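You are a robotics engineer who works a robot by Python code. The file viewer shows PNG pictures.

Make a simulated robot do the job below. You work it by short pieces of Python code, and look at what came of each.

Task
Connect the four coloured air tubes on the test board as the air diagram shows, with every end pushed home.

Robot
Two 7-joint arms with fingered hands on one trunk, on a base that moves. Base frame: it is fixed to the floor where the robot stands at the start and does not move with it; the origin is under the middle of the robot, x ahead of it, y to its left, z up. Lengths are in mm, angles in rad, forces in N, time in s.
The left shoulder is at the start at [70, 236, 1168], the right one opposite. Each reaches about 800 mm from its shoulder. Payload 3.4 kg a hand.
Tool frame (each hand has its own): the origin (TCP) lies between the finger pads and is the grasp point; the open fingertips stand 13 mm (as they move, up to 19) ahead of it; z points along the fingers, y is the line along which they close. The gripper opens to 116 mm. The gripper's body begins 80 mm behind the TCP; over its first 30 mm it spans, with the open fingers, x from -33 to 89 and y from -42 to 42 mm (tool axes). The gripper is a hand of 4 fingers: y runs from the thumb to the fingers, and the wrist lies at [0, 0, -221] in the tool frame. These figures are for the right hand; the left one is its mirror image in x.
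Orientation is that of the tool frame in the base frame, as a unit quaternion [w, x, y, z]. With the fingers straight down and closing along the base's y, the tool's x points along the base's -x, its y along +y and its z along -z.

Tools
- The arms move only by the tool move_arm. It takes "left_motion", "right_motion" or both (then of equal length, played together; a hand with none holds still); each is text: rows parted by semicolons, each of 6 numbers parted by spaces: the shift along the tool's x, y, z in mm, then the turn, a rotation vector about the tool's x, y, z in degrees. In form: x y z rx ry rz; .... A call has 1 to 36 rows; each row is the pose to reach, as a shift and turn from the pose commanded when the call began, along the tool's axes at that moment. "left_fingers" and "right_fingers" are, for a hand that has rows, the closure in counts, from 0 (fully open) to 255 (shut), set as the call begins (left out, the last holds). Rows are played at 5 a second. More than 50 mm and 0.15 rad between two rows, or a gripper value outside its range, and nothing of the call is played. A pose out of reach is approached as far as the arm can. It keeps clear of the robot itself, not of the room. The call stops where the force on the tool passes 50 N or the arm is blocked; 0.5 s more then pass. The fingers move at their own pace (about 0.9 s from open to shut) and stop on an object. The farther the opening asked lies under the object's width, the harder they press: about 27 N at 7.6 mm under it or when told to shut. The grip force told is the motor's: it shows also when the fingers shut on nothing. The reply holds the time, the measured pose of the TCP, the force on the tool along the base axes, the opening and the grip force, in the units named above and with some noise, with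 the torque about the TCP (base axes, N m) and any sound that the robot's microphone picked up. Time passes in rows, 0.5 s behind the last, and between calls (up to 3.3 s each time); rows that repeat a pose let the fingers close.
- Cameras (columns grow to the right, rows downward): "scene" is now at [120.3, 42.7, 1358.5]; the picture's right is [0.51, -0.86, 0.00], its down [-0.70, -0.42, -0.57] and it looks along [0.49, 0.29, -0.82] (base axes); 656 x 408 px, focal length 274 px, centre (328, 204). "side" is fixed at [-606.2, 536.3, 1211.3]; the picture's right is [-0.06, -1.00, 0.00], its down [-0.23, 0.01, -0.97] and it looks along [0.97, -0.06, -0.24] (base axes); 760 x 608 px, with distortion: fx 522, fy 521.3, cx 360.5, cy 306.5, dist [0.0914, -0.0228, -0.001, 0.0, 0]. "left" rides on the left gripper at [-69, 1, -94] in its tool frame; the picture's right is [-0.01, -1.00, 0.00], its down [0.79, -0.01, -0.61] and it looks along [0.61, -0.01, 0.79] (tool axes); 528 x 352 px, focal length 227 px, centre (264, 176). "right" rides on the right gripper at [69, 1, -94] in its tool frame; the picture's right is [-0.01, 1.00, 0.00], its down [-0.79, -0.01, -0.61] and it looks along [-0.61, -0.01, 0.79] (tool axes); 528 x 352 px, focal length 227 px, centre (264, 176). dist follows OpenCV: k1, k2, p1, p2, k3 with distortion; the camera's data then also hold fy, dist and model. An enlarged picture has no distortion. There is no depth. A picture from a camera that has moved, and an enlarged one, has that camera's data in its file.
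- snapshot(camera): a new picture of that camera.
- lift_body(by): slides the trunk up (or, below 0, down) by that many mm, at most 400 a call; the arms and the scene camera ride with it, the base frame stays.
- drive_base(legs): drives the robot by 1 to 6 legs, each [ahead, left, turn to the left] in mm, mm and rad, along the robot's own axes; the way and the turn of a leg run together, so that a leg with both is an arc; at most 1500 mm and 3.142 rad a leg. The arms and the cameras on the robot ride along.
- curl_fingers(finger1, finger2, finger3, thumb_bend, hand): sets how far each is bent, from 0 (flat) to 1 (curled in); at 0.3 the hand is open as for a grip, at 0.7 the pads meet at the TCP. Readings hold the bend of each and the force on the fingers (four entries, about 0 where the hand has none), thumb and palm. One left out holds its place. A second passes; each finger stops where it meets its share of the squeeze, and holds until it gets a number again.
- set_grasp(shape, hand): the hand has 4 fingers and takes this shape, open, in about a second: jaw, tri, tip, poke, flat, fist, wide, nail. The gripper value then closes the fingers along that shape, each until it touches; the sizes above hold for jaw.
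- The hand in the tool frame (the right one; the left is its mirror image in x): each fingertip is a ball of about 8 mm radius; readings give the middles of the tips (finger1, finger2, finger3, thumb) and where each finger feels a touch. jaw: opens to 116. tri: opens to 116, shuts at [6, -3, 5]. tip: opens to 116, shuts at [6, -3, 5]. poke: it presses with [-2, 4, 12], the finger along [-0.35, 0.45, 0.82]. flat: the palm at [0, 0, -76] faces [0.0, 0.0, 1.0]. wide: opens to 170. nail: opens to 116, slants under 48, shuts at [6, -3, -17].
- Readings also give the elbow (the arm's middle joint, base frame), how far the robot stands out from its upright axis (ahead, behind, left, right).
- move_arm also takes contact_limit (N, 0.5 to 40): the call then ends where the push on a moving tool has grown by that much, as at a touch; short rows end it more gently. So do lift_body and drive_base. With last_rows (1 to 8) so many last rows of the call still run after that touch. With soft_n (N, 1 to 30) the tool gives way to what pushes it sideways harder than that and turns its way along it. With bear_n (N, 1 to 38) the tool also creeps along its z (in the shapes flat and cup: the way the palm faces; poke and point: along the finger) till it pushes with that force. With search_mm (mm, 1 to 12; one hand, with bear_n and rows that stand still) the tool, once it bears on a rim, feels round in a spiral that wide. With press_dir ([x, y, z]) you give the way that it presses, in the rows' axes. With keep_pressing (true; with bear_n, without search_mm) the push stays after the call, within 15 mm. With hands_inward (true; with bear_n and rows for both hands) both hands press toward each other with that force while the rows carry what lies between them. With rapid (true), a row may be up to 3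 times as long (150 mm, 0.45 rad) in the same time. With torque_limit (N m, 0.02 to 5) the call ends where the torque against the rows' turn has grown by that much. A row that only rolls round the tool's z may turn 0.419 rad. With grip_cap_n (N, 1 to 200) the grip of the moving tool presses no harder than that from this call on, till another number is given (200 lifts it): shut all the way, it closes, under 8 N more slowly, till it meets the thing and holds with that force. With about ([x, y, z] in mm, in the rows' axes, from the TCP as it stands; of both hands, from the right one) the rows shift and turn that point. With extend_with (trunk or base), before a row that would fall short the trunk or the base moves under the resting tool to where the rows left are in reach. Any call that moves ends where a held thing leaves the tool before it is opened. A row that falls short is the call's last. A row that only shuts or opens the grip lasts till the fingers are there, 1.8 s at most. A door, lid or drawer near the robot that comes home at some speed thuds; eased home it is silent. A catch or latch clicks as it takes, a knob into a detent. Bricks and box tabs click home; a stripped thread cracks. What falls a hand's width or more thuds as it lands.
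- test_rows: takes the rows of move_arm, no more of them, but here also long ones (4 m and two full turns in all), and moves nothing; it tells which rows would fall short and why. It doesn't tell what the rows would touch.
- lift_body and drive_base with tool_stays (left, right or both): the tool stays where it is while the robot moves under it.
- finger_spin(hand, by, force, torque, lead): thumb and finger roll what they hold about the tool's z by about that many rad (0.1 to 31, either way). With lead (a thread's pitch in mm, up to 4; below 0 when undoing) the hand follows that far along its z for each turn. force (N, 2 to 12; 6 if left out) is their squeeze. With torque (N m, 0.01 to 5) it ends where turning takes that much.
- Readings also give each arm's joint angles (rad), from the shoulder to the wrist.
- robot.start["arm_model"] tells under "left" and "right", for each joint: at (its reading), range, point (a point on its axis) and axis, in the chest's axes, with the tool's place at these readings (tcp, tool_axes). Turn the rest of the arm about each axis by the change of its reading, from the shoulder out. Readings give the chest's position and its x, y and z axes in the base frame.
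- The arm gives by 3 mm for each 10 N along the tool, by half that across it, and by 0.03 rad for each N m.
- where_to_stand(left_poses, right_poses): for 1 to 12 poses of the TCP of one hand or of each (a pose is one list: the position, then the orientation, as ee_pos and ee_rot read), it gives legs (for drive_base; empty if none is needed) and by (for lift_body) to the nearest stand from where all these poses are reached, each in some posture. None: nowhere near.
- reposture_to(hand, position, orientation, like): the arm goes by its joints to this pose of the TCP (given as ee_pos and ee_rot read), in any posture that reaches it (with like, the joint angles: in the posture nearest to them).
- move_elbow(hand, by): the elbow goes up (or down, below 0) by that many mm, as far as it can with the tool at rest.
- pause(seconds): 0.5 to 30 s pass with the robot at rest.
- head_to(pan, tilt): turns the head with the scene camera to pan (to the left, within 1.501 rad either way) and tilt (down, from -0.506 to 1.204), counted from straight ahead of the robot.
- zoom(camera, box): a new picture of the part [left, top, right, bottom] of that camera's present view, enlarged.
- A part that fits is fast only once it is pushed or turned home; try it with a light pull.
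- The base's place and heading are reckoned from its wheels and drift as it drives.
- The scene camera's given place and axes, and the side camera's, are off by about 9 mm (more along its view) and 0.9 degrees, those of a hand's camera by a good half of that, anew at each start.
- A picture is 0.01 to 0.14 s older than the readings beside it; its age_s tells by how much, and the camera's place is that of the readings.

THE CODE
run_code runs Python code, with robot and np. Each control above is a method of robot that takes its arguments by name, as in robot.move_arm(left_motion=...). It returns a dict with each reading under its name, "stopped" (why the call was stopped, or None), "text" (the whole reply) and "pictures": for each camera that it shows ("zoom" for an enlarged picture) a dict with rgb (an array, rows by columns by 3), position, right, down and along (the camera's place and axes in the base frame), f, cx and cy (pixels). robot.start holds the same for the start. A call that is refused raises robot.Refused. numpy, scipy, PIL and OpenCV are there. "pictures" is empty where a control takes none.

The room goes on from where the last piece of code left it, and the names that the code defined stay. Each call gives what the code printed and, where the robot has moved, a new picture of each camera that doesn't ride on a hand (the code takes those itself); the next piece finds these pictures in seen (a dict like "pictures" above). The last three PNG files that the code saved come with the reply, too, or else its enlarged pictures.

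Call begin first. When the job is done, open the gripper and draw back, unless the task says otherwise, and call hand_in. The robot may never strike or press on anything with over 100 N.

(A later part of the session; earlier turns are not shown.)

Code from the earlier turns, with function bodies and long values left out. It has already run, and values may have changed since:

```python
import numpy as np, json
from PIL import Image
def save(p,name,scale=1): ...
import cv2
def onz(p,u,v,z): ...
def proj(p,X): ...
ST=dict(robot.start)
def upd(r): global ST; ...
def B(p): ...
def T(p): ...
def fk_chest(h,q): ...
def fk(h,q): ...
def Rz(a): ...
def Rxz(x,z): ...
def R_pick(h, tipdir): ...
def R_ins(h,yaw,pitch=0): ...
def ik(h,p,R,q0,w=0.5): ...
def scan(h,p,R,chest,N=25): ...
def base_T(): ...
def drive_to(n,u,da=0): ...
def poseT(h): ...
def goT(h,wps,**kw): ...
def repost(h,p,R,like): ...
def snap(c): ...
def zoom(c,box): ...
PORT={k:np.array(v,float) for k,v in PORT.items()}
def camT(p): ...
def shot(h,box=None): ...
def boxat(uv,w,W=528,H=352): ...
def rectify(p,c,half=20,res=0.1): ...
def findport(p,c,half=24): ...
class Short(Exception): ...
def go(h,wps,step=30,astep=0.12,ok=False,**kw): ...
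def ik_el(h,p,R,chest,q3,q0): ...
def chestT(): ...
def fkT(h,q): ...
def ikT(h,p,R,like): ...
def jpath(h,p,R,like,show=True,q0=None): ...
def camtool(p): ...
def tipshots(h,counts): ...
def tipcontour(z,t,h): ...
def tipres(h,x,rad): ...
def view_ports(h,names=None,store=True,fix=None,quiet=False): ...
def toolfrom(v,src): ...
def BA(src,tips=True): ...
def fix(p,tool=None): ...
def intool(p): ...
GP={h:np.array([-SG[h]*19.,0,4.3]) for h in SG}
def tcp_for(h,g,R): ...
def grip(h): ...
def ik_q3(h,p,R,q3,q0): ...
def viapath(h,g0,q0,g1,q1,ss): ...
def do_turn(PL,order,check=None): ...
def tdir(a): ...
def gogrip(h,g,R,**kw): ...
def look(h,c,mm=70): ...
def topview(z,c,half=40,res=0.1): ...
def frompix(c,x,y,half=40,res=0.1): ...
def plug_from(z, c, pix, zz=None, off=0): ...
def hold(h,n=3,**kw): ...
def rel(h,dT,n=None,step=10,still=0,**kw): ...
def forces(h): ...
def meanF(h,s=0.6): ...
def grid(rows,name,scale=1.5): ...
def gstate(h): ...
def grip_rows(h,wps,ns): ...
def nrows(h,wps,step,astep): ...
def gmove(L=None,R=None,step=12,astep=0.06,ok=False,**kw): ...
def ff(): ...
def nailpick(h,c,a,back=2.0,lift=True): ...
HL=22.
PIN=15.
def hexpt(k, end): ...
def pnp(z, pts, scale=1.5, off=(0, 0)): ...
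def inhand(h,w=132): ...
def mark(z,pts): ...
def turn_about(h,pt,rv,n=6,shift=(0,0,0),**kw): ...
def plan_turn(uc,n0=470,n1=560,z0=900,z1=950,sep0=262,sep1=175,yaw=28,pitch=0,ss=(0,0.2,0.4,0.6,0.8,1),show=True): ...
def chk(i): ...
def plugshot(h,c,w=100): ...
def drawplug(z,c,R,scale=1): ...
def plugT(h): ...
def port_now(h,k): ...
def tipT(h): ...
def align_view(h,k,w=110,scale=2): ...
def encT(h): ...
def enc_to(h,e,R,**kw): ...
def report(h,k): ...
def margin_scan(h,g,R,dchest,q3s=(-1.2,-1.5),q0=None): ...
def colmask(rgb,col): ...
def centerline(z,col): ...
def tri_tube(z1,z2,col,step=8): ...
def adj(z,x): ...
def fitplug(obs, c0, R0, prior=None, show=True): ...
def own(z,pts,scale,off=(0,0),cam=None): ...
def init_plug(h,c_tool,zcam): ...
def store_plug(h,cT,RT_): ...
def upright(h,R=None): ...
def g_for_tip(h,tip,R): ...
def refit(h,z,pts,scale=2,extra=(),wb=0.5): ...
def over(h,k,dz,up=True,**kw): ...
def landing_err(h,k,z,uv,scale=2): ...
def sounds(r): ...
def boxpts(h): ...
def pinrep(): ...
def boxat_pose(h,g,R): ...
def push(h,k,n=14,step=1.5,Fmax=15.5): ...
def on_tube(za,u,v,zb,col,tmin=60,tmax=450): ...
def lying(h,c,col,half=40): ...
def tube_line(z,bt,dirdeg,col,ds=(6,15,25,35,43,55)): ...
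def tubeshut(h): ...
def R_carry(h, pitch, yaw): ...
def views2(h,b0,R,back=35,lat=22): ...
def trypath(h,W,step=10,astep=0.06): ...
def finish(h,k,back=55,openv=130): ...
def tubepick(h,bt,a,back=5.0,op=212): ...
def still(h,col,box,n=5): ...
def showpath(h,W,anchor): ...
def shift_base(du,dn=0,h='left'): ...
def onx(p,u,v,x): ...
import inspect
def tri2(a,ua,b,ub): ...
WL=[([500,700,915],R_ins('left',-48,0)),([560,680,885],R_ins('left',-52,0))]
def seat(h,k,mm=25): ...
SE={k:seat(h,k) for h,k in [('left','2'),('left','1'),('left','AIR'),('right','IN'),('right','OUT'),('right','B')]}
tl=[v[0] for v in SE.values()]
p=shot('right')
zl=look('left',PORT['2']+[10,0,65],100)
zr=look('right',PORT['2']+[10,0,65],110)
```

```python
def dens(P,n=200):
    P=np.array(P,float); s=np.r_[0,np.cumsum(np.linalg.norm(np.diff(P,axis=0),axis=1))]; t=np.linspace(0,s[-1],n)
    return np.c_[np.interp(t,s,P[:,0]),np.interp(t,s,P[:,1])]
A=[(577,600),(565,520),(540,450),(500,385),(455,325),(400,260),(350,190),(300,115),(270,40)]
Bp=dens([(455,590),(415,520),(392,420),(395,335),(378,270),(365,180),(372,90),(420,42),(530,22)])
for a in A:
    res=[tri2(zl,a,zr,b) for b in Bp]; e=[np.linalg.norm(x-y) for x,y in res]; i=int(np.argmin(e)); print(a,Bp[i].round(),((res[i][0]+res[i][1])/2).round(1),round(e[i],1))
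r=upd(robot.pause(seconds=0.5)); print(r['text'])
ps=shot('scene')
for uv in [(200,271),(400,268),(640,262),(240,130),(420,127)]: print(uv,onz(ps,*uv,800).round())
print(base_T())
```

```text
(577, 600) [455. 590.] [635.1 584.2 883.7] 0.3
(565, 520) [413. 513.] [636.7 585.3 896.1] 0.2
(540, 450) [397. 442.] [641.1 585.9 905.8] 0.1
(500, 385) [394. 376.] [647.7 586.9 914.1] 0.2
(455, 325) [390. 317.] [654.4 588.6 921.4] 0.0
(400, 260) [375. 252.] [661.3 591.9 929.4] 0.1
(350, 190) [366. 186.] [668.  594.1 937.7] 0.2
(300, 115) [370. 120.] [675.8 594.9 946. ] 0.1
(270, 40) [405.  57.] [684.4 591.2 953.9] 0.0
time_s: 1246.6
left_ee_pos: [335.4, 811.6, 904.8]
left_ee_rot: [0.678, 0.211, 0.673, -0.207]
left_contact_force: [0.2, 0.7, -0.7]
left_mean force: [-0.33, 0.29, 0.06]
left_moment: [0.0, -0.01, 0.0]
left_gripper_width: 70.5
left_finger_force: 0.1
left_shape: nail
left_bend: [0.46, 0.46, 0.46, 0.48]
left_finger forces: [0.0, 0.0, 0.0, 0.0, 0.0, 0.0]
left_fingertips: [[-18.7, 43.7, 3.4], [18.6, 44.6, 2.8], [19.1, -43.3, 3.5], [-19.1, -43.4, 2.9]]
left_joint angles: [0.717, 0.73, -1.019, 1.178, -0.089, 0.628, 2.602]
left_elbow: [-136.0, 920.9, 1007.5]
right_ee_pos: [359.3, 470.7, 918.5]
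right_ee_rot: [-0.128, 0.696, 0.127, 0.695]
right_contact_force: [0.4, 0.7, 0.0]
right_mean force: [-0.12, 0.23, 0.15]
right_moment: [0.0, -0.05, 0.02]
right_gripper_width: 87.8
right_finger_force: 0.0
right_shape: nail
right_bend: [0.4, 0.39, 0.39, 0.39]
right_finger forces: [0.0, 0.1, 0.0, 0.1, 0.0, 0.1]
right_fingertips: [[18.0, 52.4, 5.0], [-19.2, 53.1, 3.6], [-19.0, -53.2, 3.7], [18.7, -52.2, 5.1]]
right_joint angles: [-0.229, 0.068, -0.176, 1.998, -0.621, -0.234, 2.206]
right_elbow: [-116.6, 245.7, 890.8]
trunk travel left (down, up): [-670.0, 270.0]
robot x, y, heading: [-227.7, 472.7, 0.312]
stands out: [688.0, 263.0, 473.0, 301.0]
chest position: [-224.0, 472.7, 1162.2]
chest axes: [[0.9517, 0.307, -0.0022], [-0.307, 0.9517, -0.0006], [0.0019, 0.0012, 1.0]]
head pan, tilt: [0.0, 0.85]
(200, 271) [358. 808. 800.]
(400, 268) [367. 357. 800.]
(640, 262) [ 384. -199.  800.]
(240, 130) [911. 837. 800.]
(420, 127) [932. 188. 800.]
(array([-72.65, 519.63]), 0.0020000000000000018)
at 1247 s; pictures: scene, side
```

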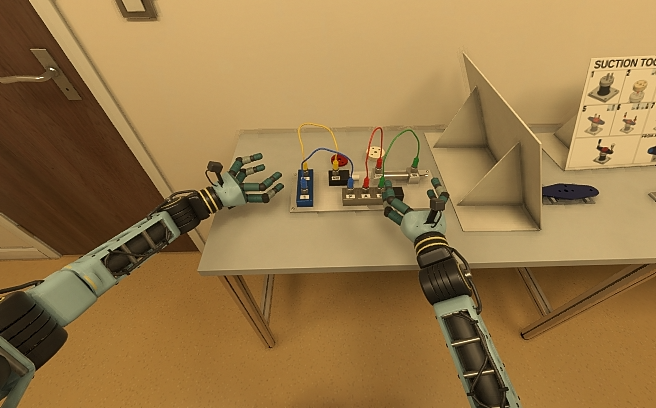

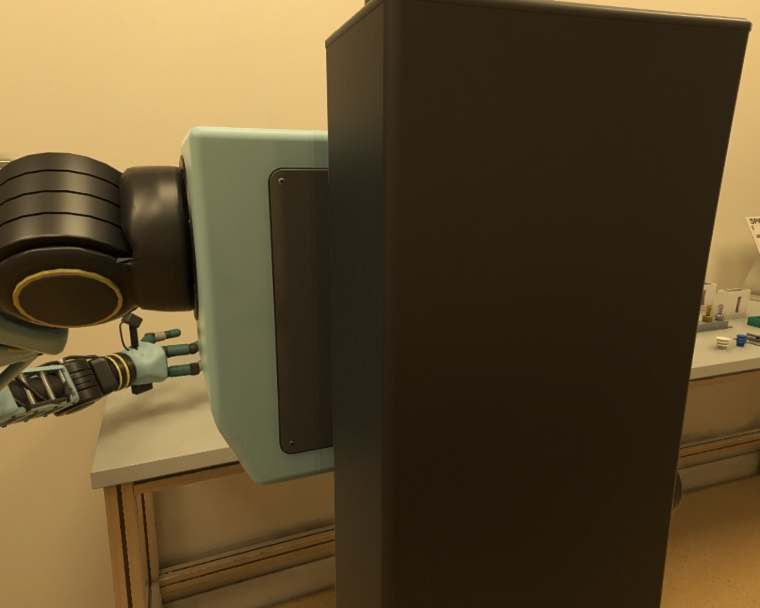

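```python
WLb=[([490,750,940],R_ins('left',-60,15))]; WRb=[([350,330,1000],R_ins('right',25,15))]
trypath('left',WLb); trypath('right',WRb)
r=gmove(L=WLb,R=WRb,step=12)
print(T(ST['right_elbow']),T(ST['left_elbow']))
```

```text
12 every row is in reach
left fingertips at the last pose, as now bent (base frame): [[287.0, 878.0, 972.0], [280.0, 885.0, 936.0], [220.0, 819.0, 936.0], [229.0, 814.0, 973.0]]
16 right hand would fall short: row 12, 13, 14, 15, 16 (row 12: joint 4 at its end (1 is at the shoulder); short by 5.0 mm and 0.017 rad; the last pose is in reach with the trunk moved by 100.0 mm; with extend_with the robot looks for a place from which the rows are in reach)
right fingertips at the last pose, as now bent (base frame): [[286.0, 402.0, 1032.0], [279.0, 394.0, 996.0], [207.0, 472.0, 995.0], [215.0, 479.0, 1032.0]]
!! left None [-15.65  15.54  11.05] 0.06547591381968358 [0.913, 1.105, -1.23, 1.506, -0.241, 0.611, 2.951]
Traceback (most recent call last):
  File "code221", line 4, in <module>
    r=gmove(L=WLb,R=WRb,step=12)
  File "code34", line 25, in gmove
    if not ok: raise Short('short')
               ^^^^^^^^^^^^^^^^^^^^
Short: short
at 1249 s; pictures: scene, side
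```

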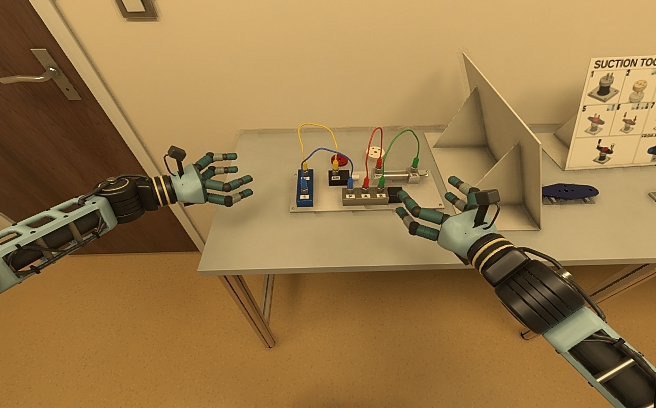

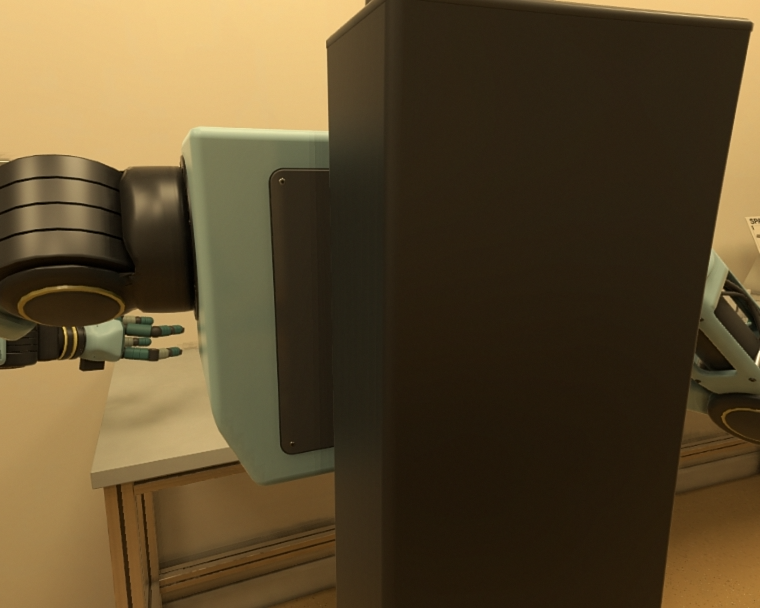

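```python
print(grip('left'),grip('right'),ST['right_joint angles'])
for g,y,p_ in [([340,440,930],40,5),([330,450,960],45,10),([330,420,920],30,5),([340,480,980],50,10)]:
    print(g,y,p_); trypath('right',[(g,R_ins('right',y,p_))])
```

```text
[505.65 734.46 928.95] [382.66 333.35 971.26] [-0.394, 0.798, -0.11, 2.512, -0.03, -0.578, 2.264]
[340, 440, 930] 40 5
13 every row is in reach
right fingertips at the last pose, as now bent (base frame): [[246.0, 513.0, 967.0], [244.0, 509.0, 929.0], [155.0, 566.0, 929.0], [158.0, 569.0, 967.0]]
[330, 450, 960] 45 10
13 every row is in reach
right fingertips at the last pose, as now bent (base frame): [[235.0, 527.0, 995.0], [233.0, 520.0, 958.0], [138.0, 568.0, 958.0], [143.0, 575.0, 995.0]]
[330, 420, 920] 30 5
12 every row is in reach
right fingertips at the last pose, as now bent (base frame): [[240.0, 482.0, 957.0], [238.0, 478.0, 919.0], [159.0, 549.0, 919.0], [163.0, 551.0, 957.0]]
[340, 480, 980] 50 10
16 every row is in reach
right fingertips at the last pose, as now bent (base frame): [[235.0, 564.0, 1015.0], [233.0, 556.0, 978.0], [135.0, 596.0, 978.0], [139.0, 603.0, 1015.0]]
at 1249 s; pictures: scene, side
```

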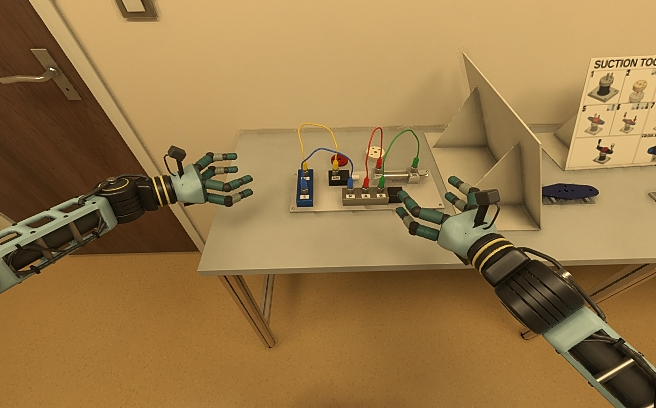

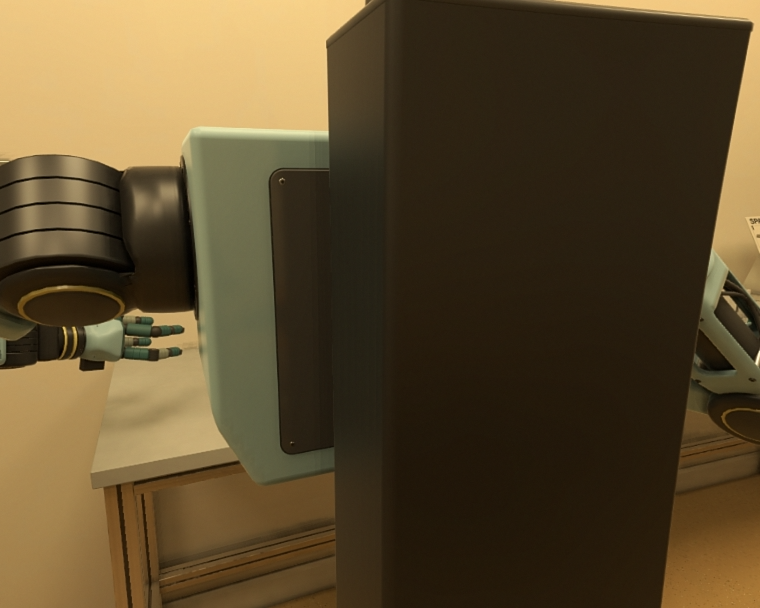

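```python
r=gmove(R=[([330,450,970],R_ins('right',45,10))],step=12)
r=gmove(L=[([470,750,940],R_ins('left',-62,15))],step=12)
r=upd(robot.drive_base(legs=[[120,0,0]])); print(r['stopped'],base_T(),grip('left'),grip('right'))
for yaw,pitch in [(-90,0),(-90,10),(-90,20),(-90,35),(-85,20)]:
    Rk=R_ins('left',yaw,pitch); g=PORT['2']+[0,0,37]-Rk@np.array([19.,0,0])
    print(yaw,pitch,g); trypath('left',[(g+[10,80,5],Rk),(g,Rk),(g-[0,0,12],Rk)])
```

```text
!! right None [-45.03  93.23  -0.67] 0.3748664478085071 [-0.367, 0.85, -0.168, 2.513, -0.028, -0.534, 2.286]
Traceback (most recent call last):
  File "code223", line 2, in <module>
    r=gmove(R=[([330,450,970],R_ins('right',45,10))],step=12)
  File "code34", line 25, in gmove
    if not ok: raise Short('short')
               ^^^^^^^^^^^^^^^^^^^^
Short: short
at 1250 s; pictures: scene, side
```

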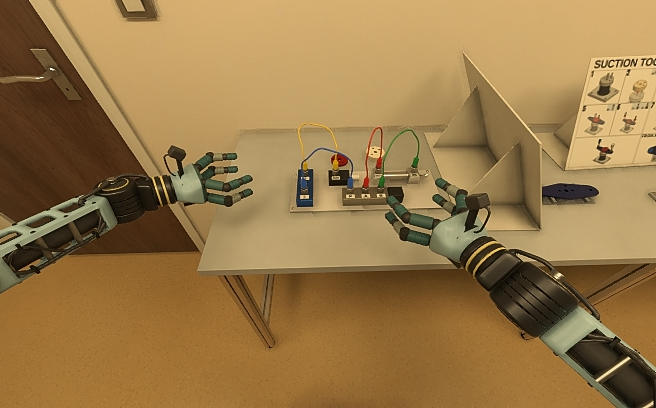

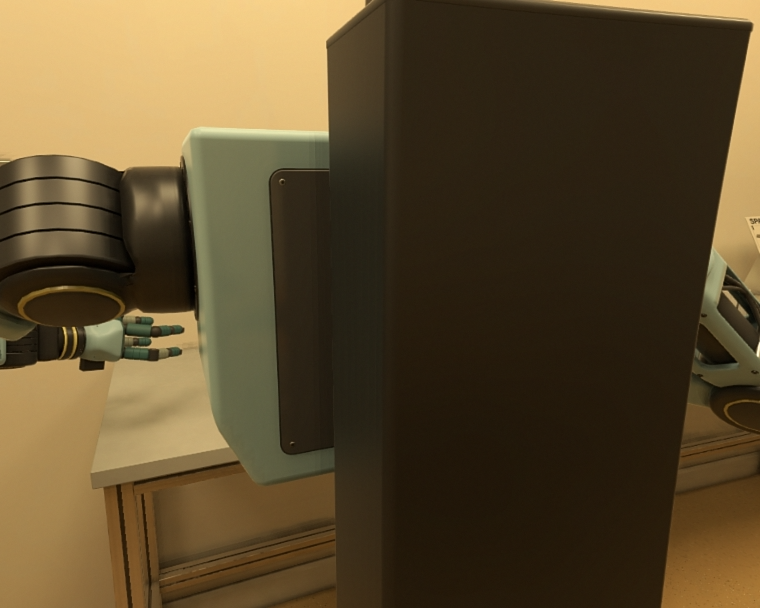

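```python
Wp=[([375,400,925],R_ins('right',35,5)),([335,445,925],R_ins('right',42,5))]
trypath('right',Wp)
r=gmove(R=Wp,step=12)
r=gmove(L=[([470,750,940],R_ins('left',-62,15))],step=12)
r=upd(robot.drive_base(legs=[[120,0,0]])); print(r['stopped'],base_T(),grip('left'),grip('right'))
for yaw,pitch in [(-90,0),(-90,10),(-90,20),(-90,35),(-85,20)]:
    Rk=R_ins('left',yaw,pitch); g=PORT['2']+[0,0,37]-Rk@np.array([19.,0,0])
    print(yaw,pitch,g); trypath('left',[(g+[10,80,5],Rk),(g,Rk),(g-[0,0,12],Rk)])
```

```text
14 every row is in reach
right fingertips at the last pose, as now bent (base frame): [[239.0, 516.0, 960.0], [238.0, 512.0, 923.0], [146.0, 565.0, 923.0], [149.0, 569.0, 960.0]]
None (array([ 49.28, 518.69]), -0.0020000000000000018) [588.2  748.33 940.41] [455.15 440.77 925.27]
-90 0 [634.6  584.19 909.55]
22 left hand would fall short: row 11, 12 (row 11: the arm is stretched; short by 5.0 mm and 0.017 rad; another posture of the arm reaches the last pose; with extend_with the robot looks for a place from which the rows are in reach)
left fingertips at the last pose, as now bent (base frame): [[474.0, 748.0, 935.0], [474.0, 748.0, 897.0], [390.0, 721.0, 896.0], [391.0, 721.0, 934.0]]
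-90 10 [634.6  580.89 909.26]
22 every row is in reach
left fingertips at the last pose, as now bent (base frame): [[477.0, 739.0, 931.0], [475.0, 745.0, 893.0], [391.0, 718.0, 893.0], [394.0, 712.0, 931.0]]
-90 20 [634.6  577.69 908.4 ]
23 every row is in reach
left fingertips at the last pose, as now bent (base frame): [[480.0, 730.0, 926.0], [476.0, 743.0, 890.0], [392.0, 716.0, 890.0], [397.0, 704.0, 926.0]]
-90 35 [634.6  573.29 906.11]
23 every row is in reach
left fingertips at the last pose, as now bent (base frame): [[483.0, 720.0, 915.0], [476.0, 740.0, 884.0], [393.0, 713.0, 884.0], [400.0, 693.0, 915.0]]
-85 20 [635.17 577.72 908.4 ]
23 every row is in reach
left fingertips at the last pose, as now bent (base frame): [[481.0, 735.0, 926.0], [476.0, 747.0, 890.0], [395.0, 713.0, 890.0], [401.0, 701.0, 926.0]]
at 1257 s; pictures: scene, side
```

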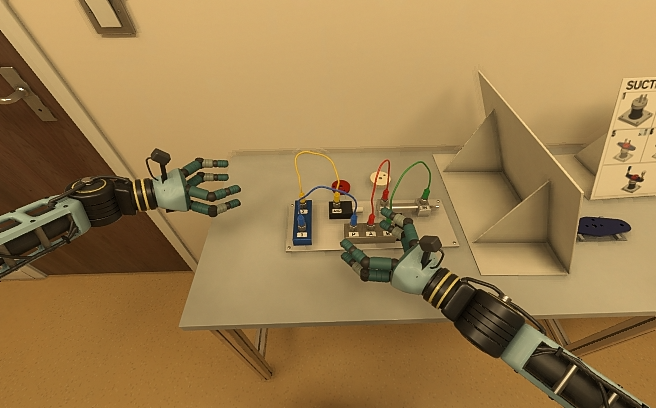

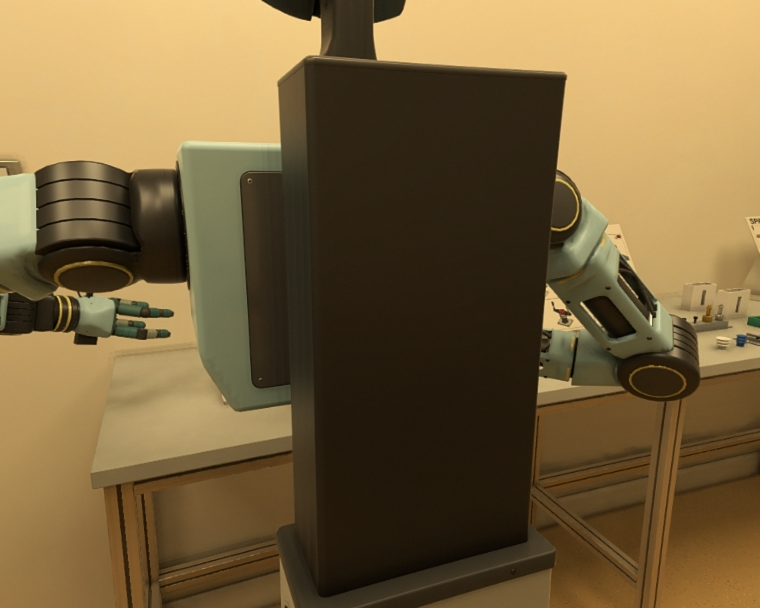

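```python
Rk=R_ins('left',-88,20); gk=PORT['2']+[0,0,39]-Rk@np.array([19.,0,0])
r=gmove(L=[(gk+[8,85,10],Rk),(gk+[8,60,0],Rk)],step=10,left_fingers=160)
print(ST['left_joint angles'],ST['left_fingertips'],ST['left_gripper_width'])
pl=fix(shot('left')); save(pl,'l.png',2)
zl=look('left',PORT['2']+[0,0,18],50); save(zl,'a.png',2)
zr=look('right',PORT['2']+[0,20,35],90); save(zr,'r.png',2)
```

```text
[1.255, 0.604, -1.534, 0.899, -0.386, 1.161, 2.981] [[-18.9, 27.6, -14.9], [19.6, 26.5, -14.8], [18.9, -27.3, -14.6], [-19.0, -27.5, -14.8]] 43.1
at 1260 s; pictures: scene, side, l.png, a.png, r.png
```

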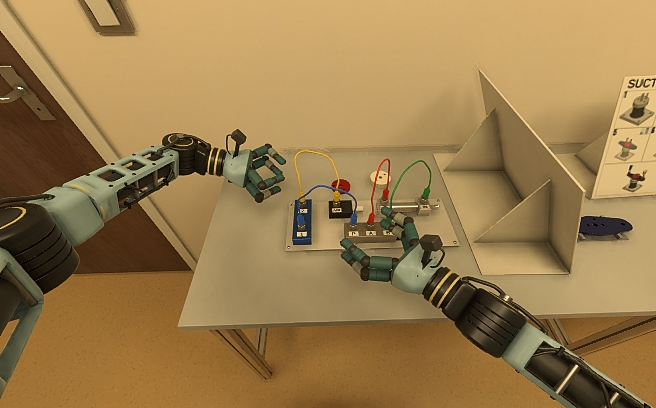

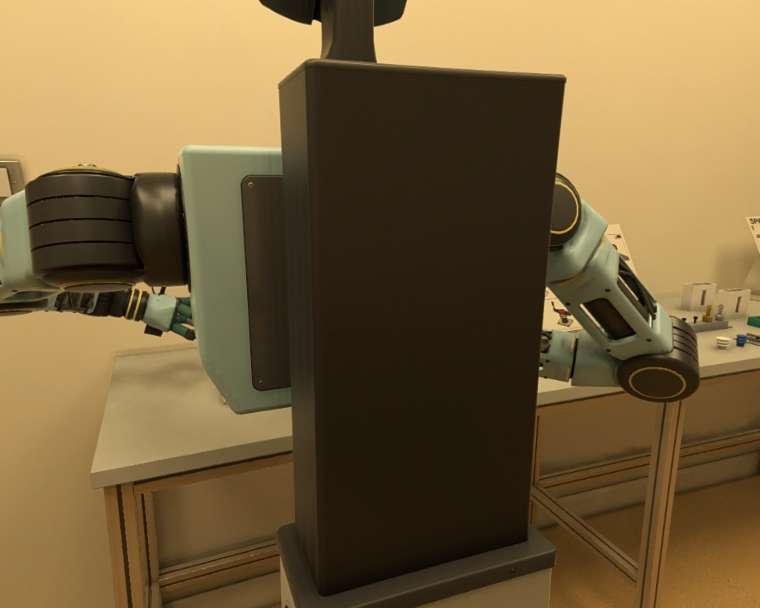

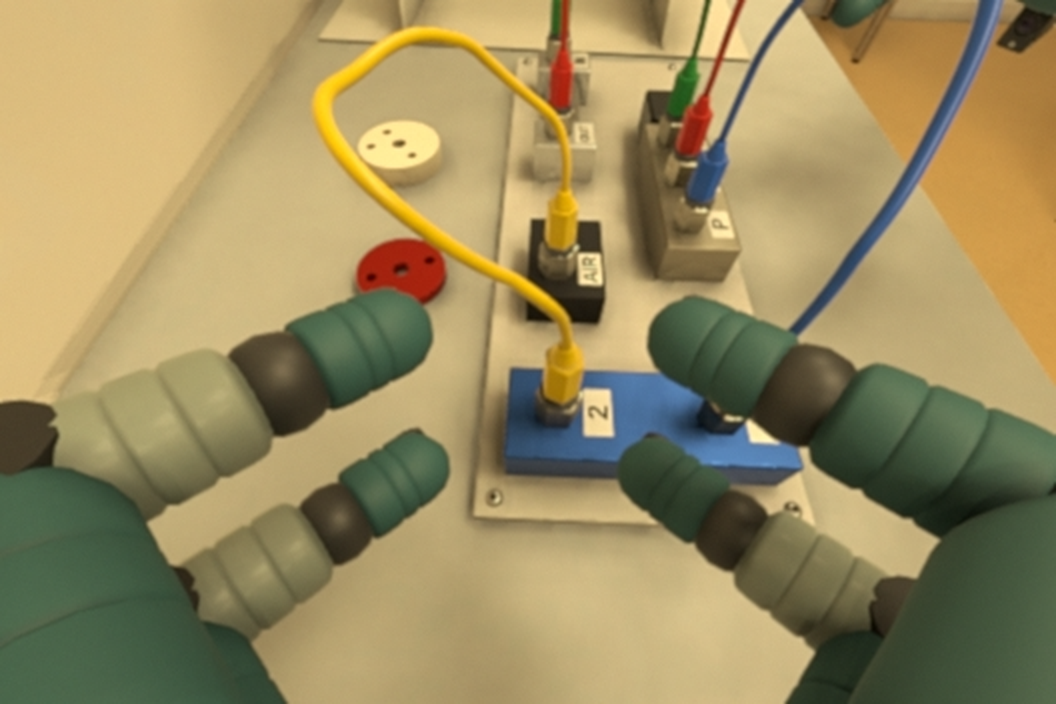

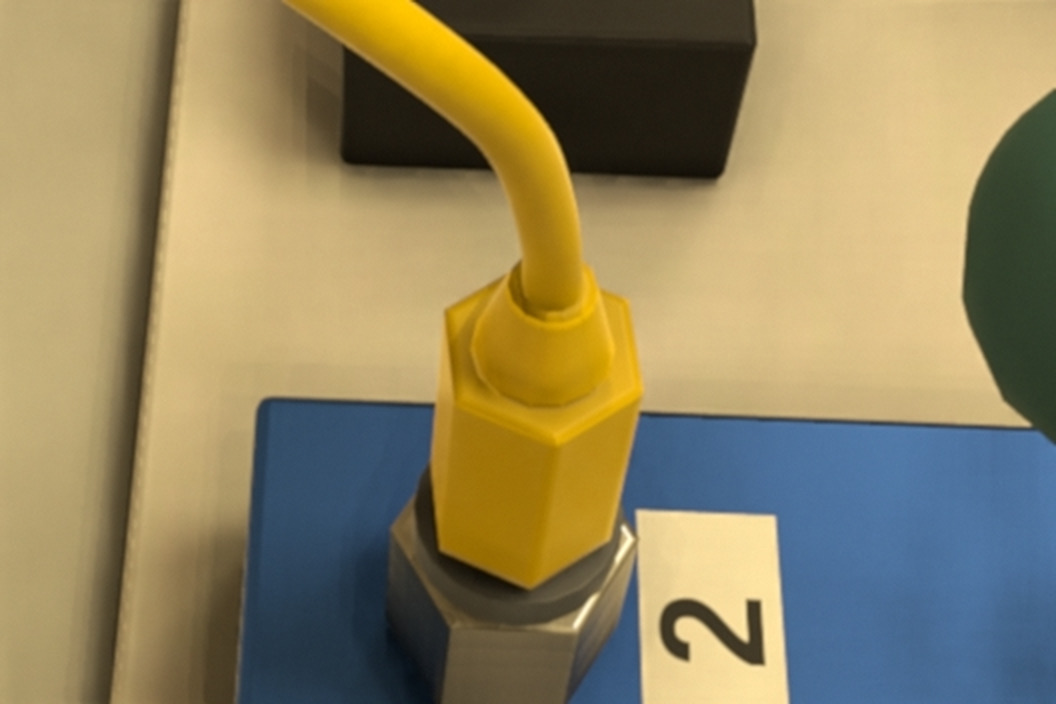

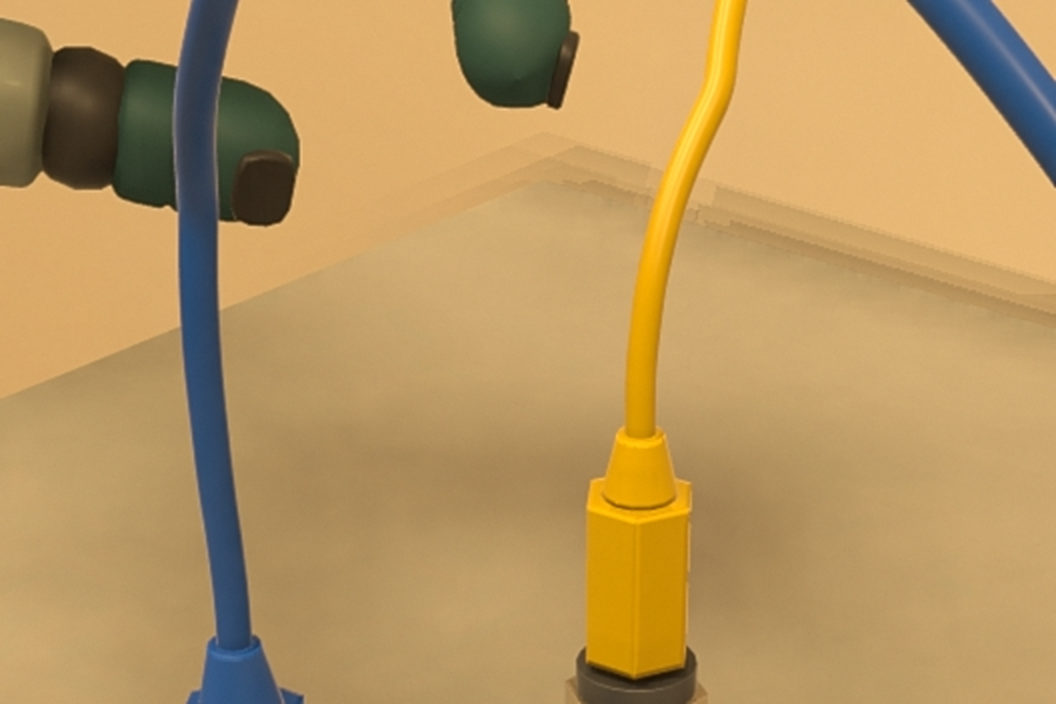

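```python
Bt=tri2(zl,(553,292),zr,(641,434)); print(Bt, grip('left'))
bt=Bt[0].copy()
g1=bt+[13,1.5,9]
trypath('left',[(g1+[0,45,0],Rk),(g1,Rk)])
r=gmove(L=[(g1+[0,45,0],Rk),(g1+[0,20,0],Rk)],step=5,contact_limit=3)
pl=fix(shot('left')); save(pl,'l.png',2)
zr=look('right',PORT['2']+[0,10,45],110); save(zr,'r.png',2)
print(grip('left'),forces('left'))
```

```text
(array([633.81, 586.24, 882.46]), array([634.79, 585.38, 882.94])) [643.71 638.55 910.06]
7 every row is in reach
left fingertips at the last pose, as now bent (base frame): [[466.0, 754.0, 927.0], [462.0, 766.0, 891.0], [411.0, 748.0, 891.0], [415.0, 736.0, 927.0]]
[648.17 607.72 891.34] [-0.57  0.18 -0.4 ]
at 1263 s; pictures: scene, side, l.png, r.png
```

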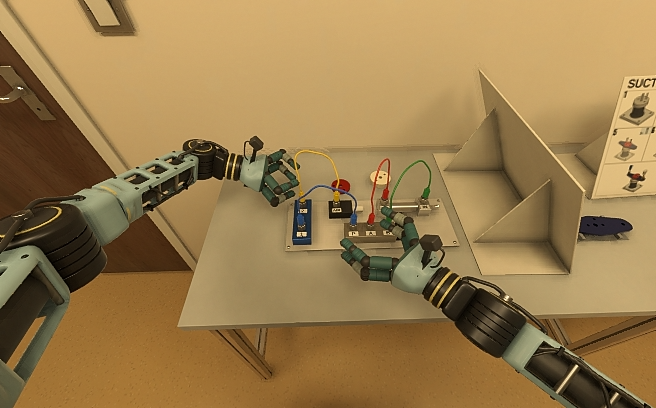

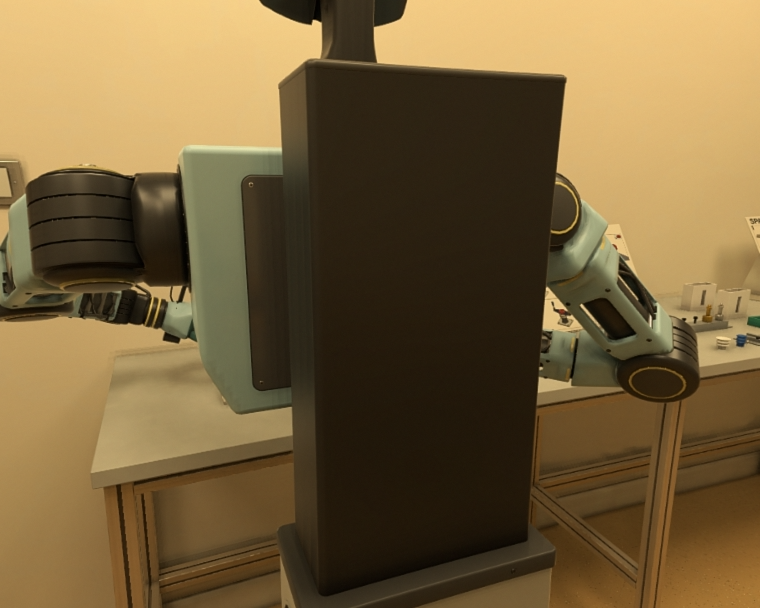

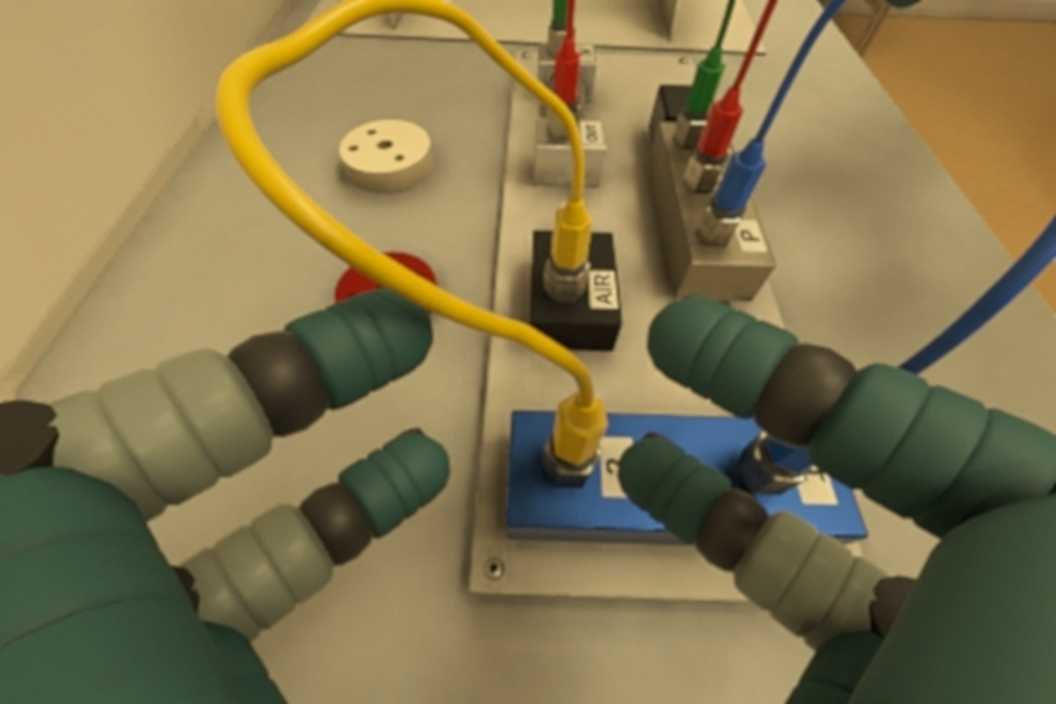

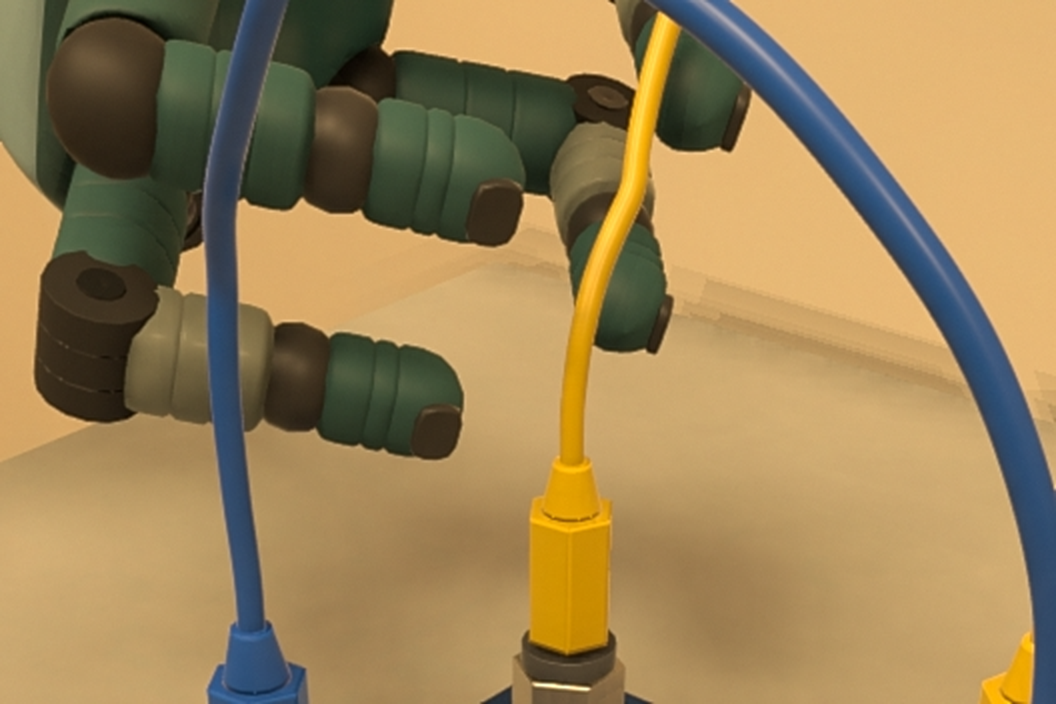

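```python
r=gmove(L=[(bt+[13,0,9],Rk)],step=4,contact_limit=3)
pl=fix(shot('left')); save(pl,'a.png',2)
r=gmove(L=[(bt+[5,-1,9],Rk)],step=2,contact_limit=3,left_fingers=210)
pl=fix(shot('left')); save(pl,'l.png',2)
zr=look('right',PORT['2']+[0,10,45],110); save(zr,'r.png',2)
print(grip('left'),forces('left'),ST['left_fingertips'])
```

```text
[637.58 585.23 891.58] [-1.2  -0.14  0.1 ] [[-17.9, 17.8, -18.3], [18.3, 18.1, -19.0], [19.0, -18.3, -18.3], [-19.6, -17.0, -17.3]]
at 1266 s; pictures: scene, side, a.png, l.png, r.png
```

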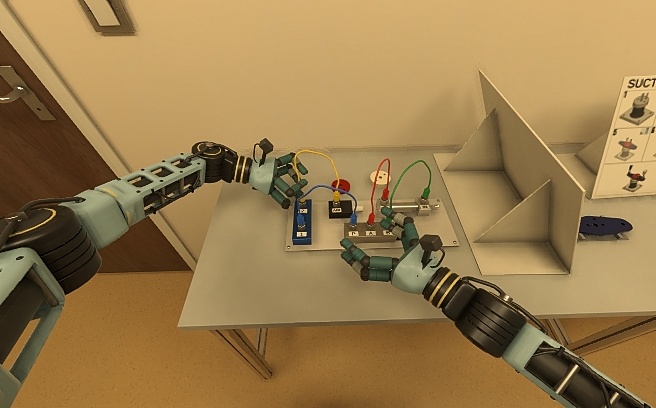

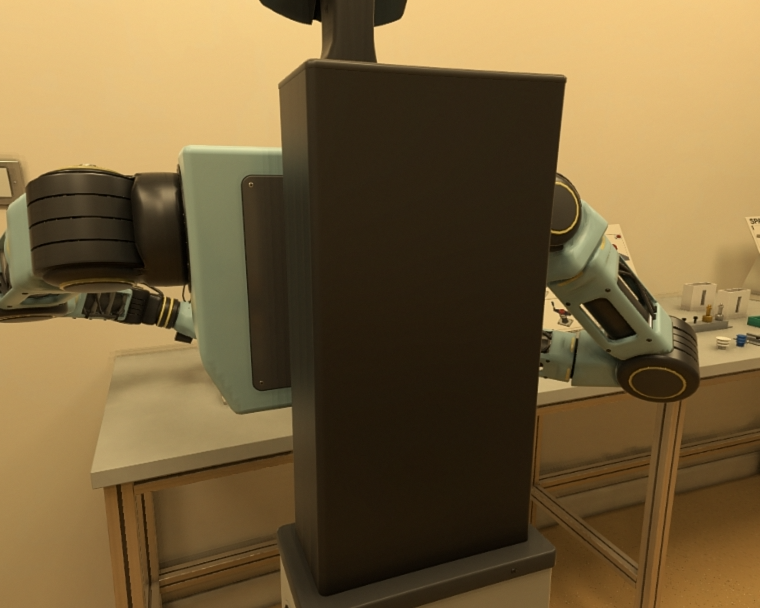

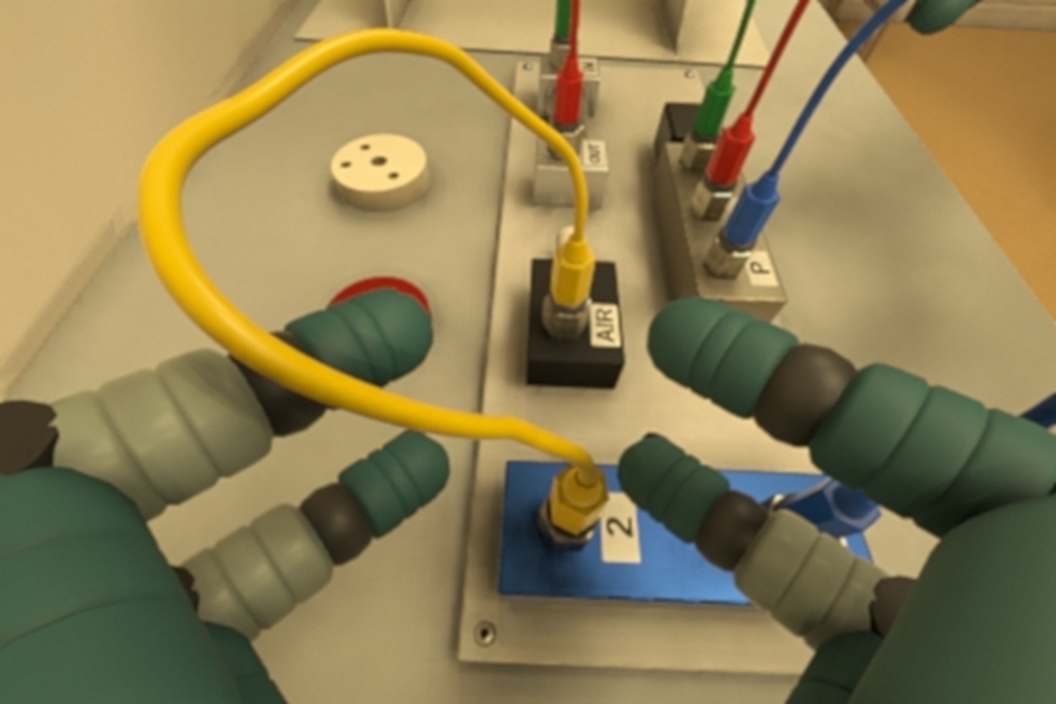

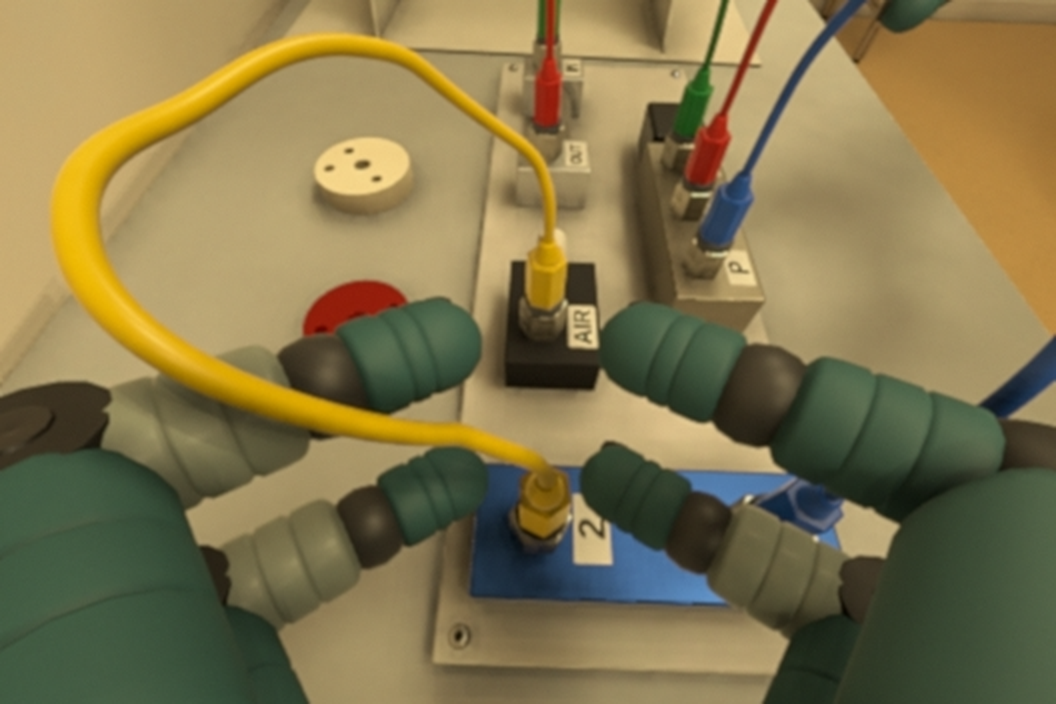

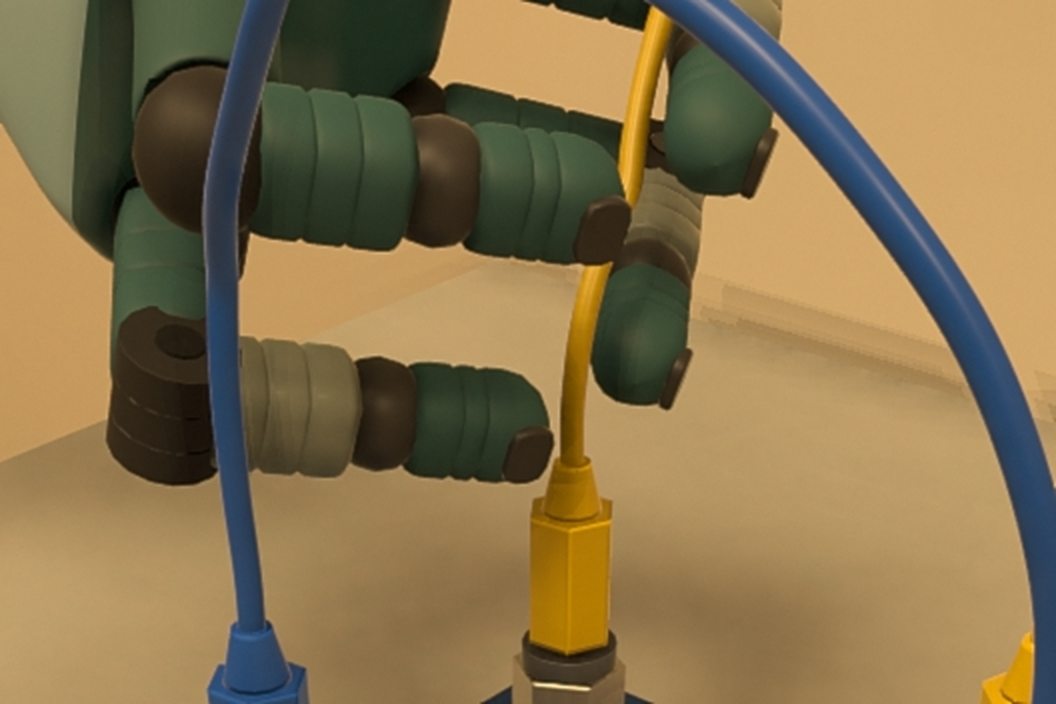

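```python
r=rel('left',[-2.6,0,0],n=2,still=1)
hold('left',5,left_fingers=255,grip_cap_n=200)
gstate('left')
zl=shot('left',[210,190,330,290]); save(zl,'l.png',2)
z0=look('right',PORT['2']+[0,0,20],50); save(z0,'r.png',2)
pl=fix(shot('left')); save(pl,'a.png',2)
```

```text
left w 0.2 gf 26.8 [0.1, 0.0, 0.0, 0.1, 0.1, 0.1] [[-19.2, 6.1, -16.2], [18.5, 4.7, -16.6], [18.7, -6.1, -17.8], [-19.0, -3.5, -18.1]] F [-0.75 -0.39 -0.2 ] grip [634.15 583.79 891.07]
at 1270 s; pictures: scene, side, l.png, r.png, a.png
```

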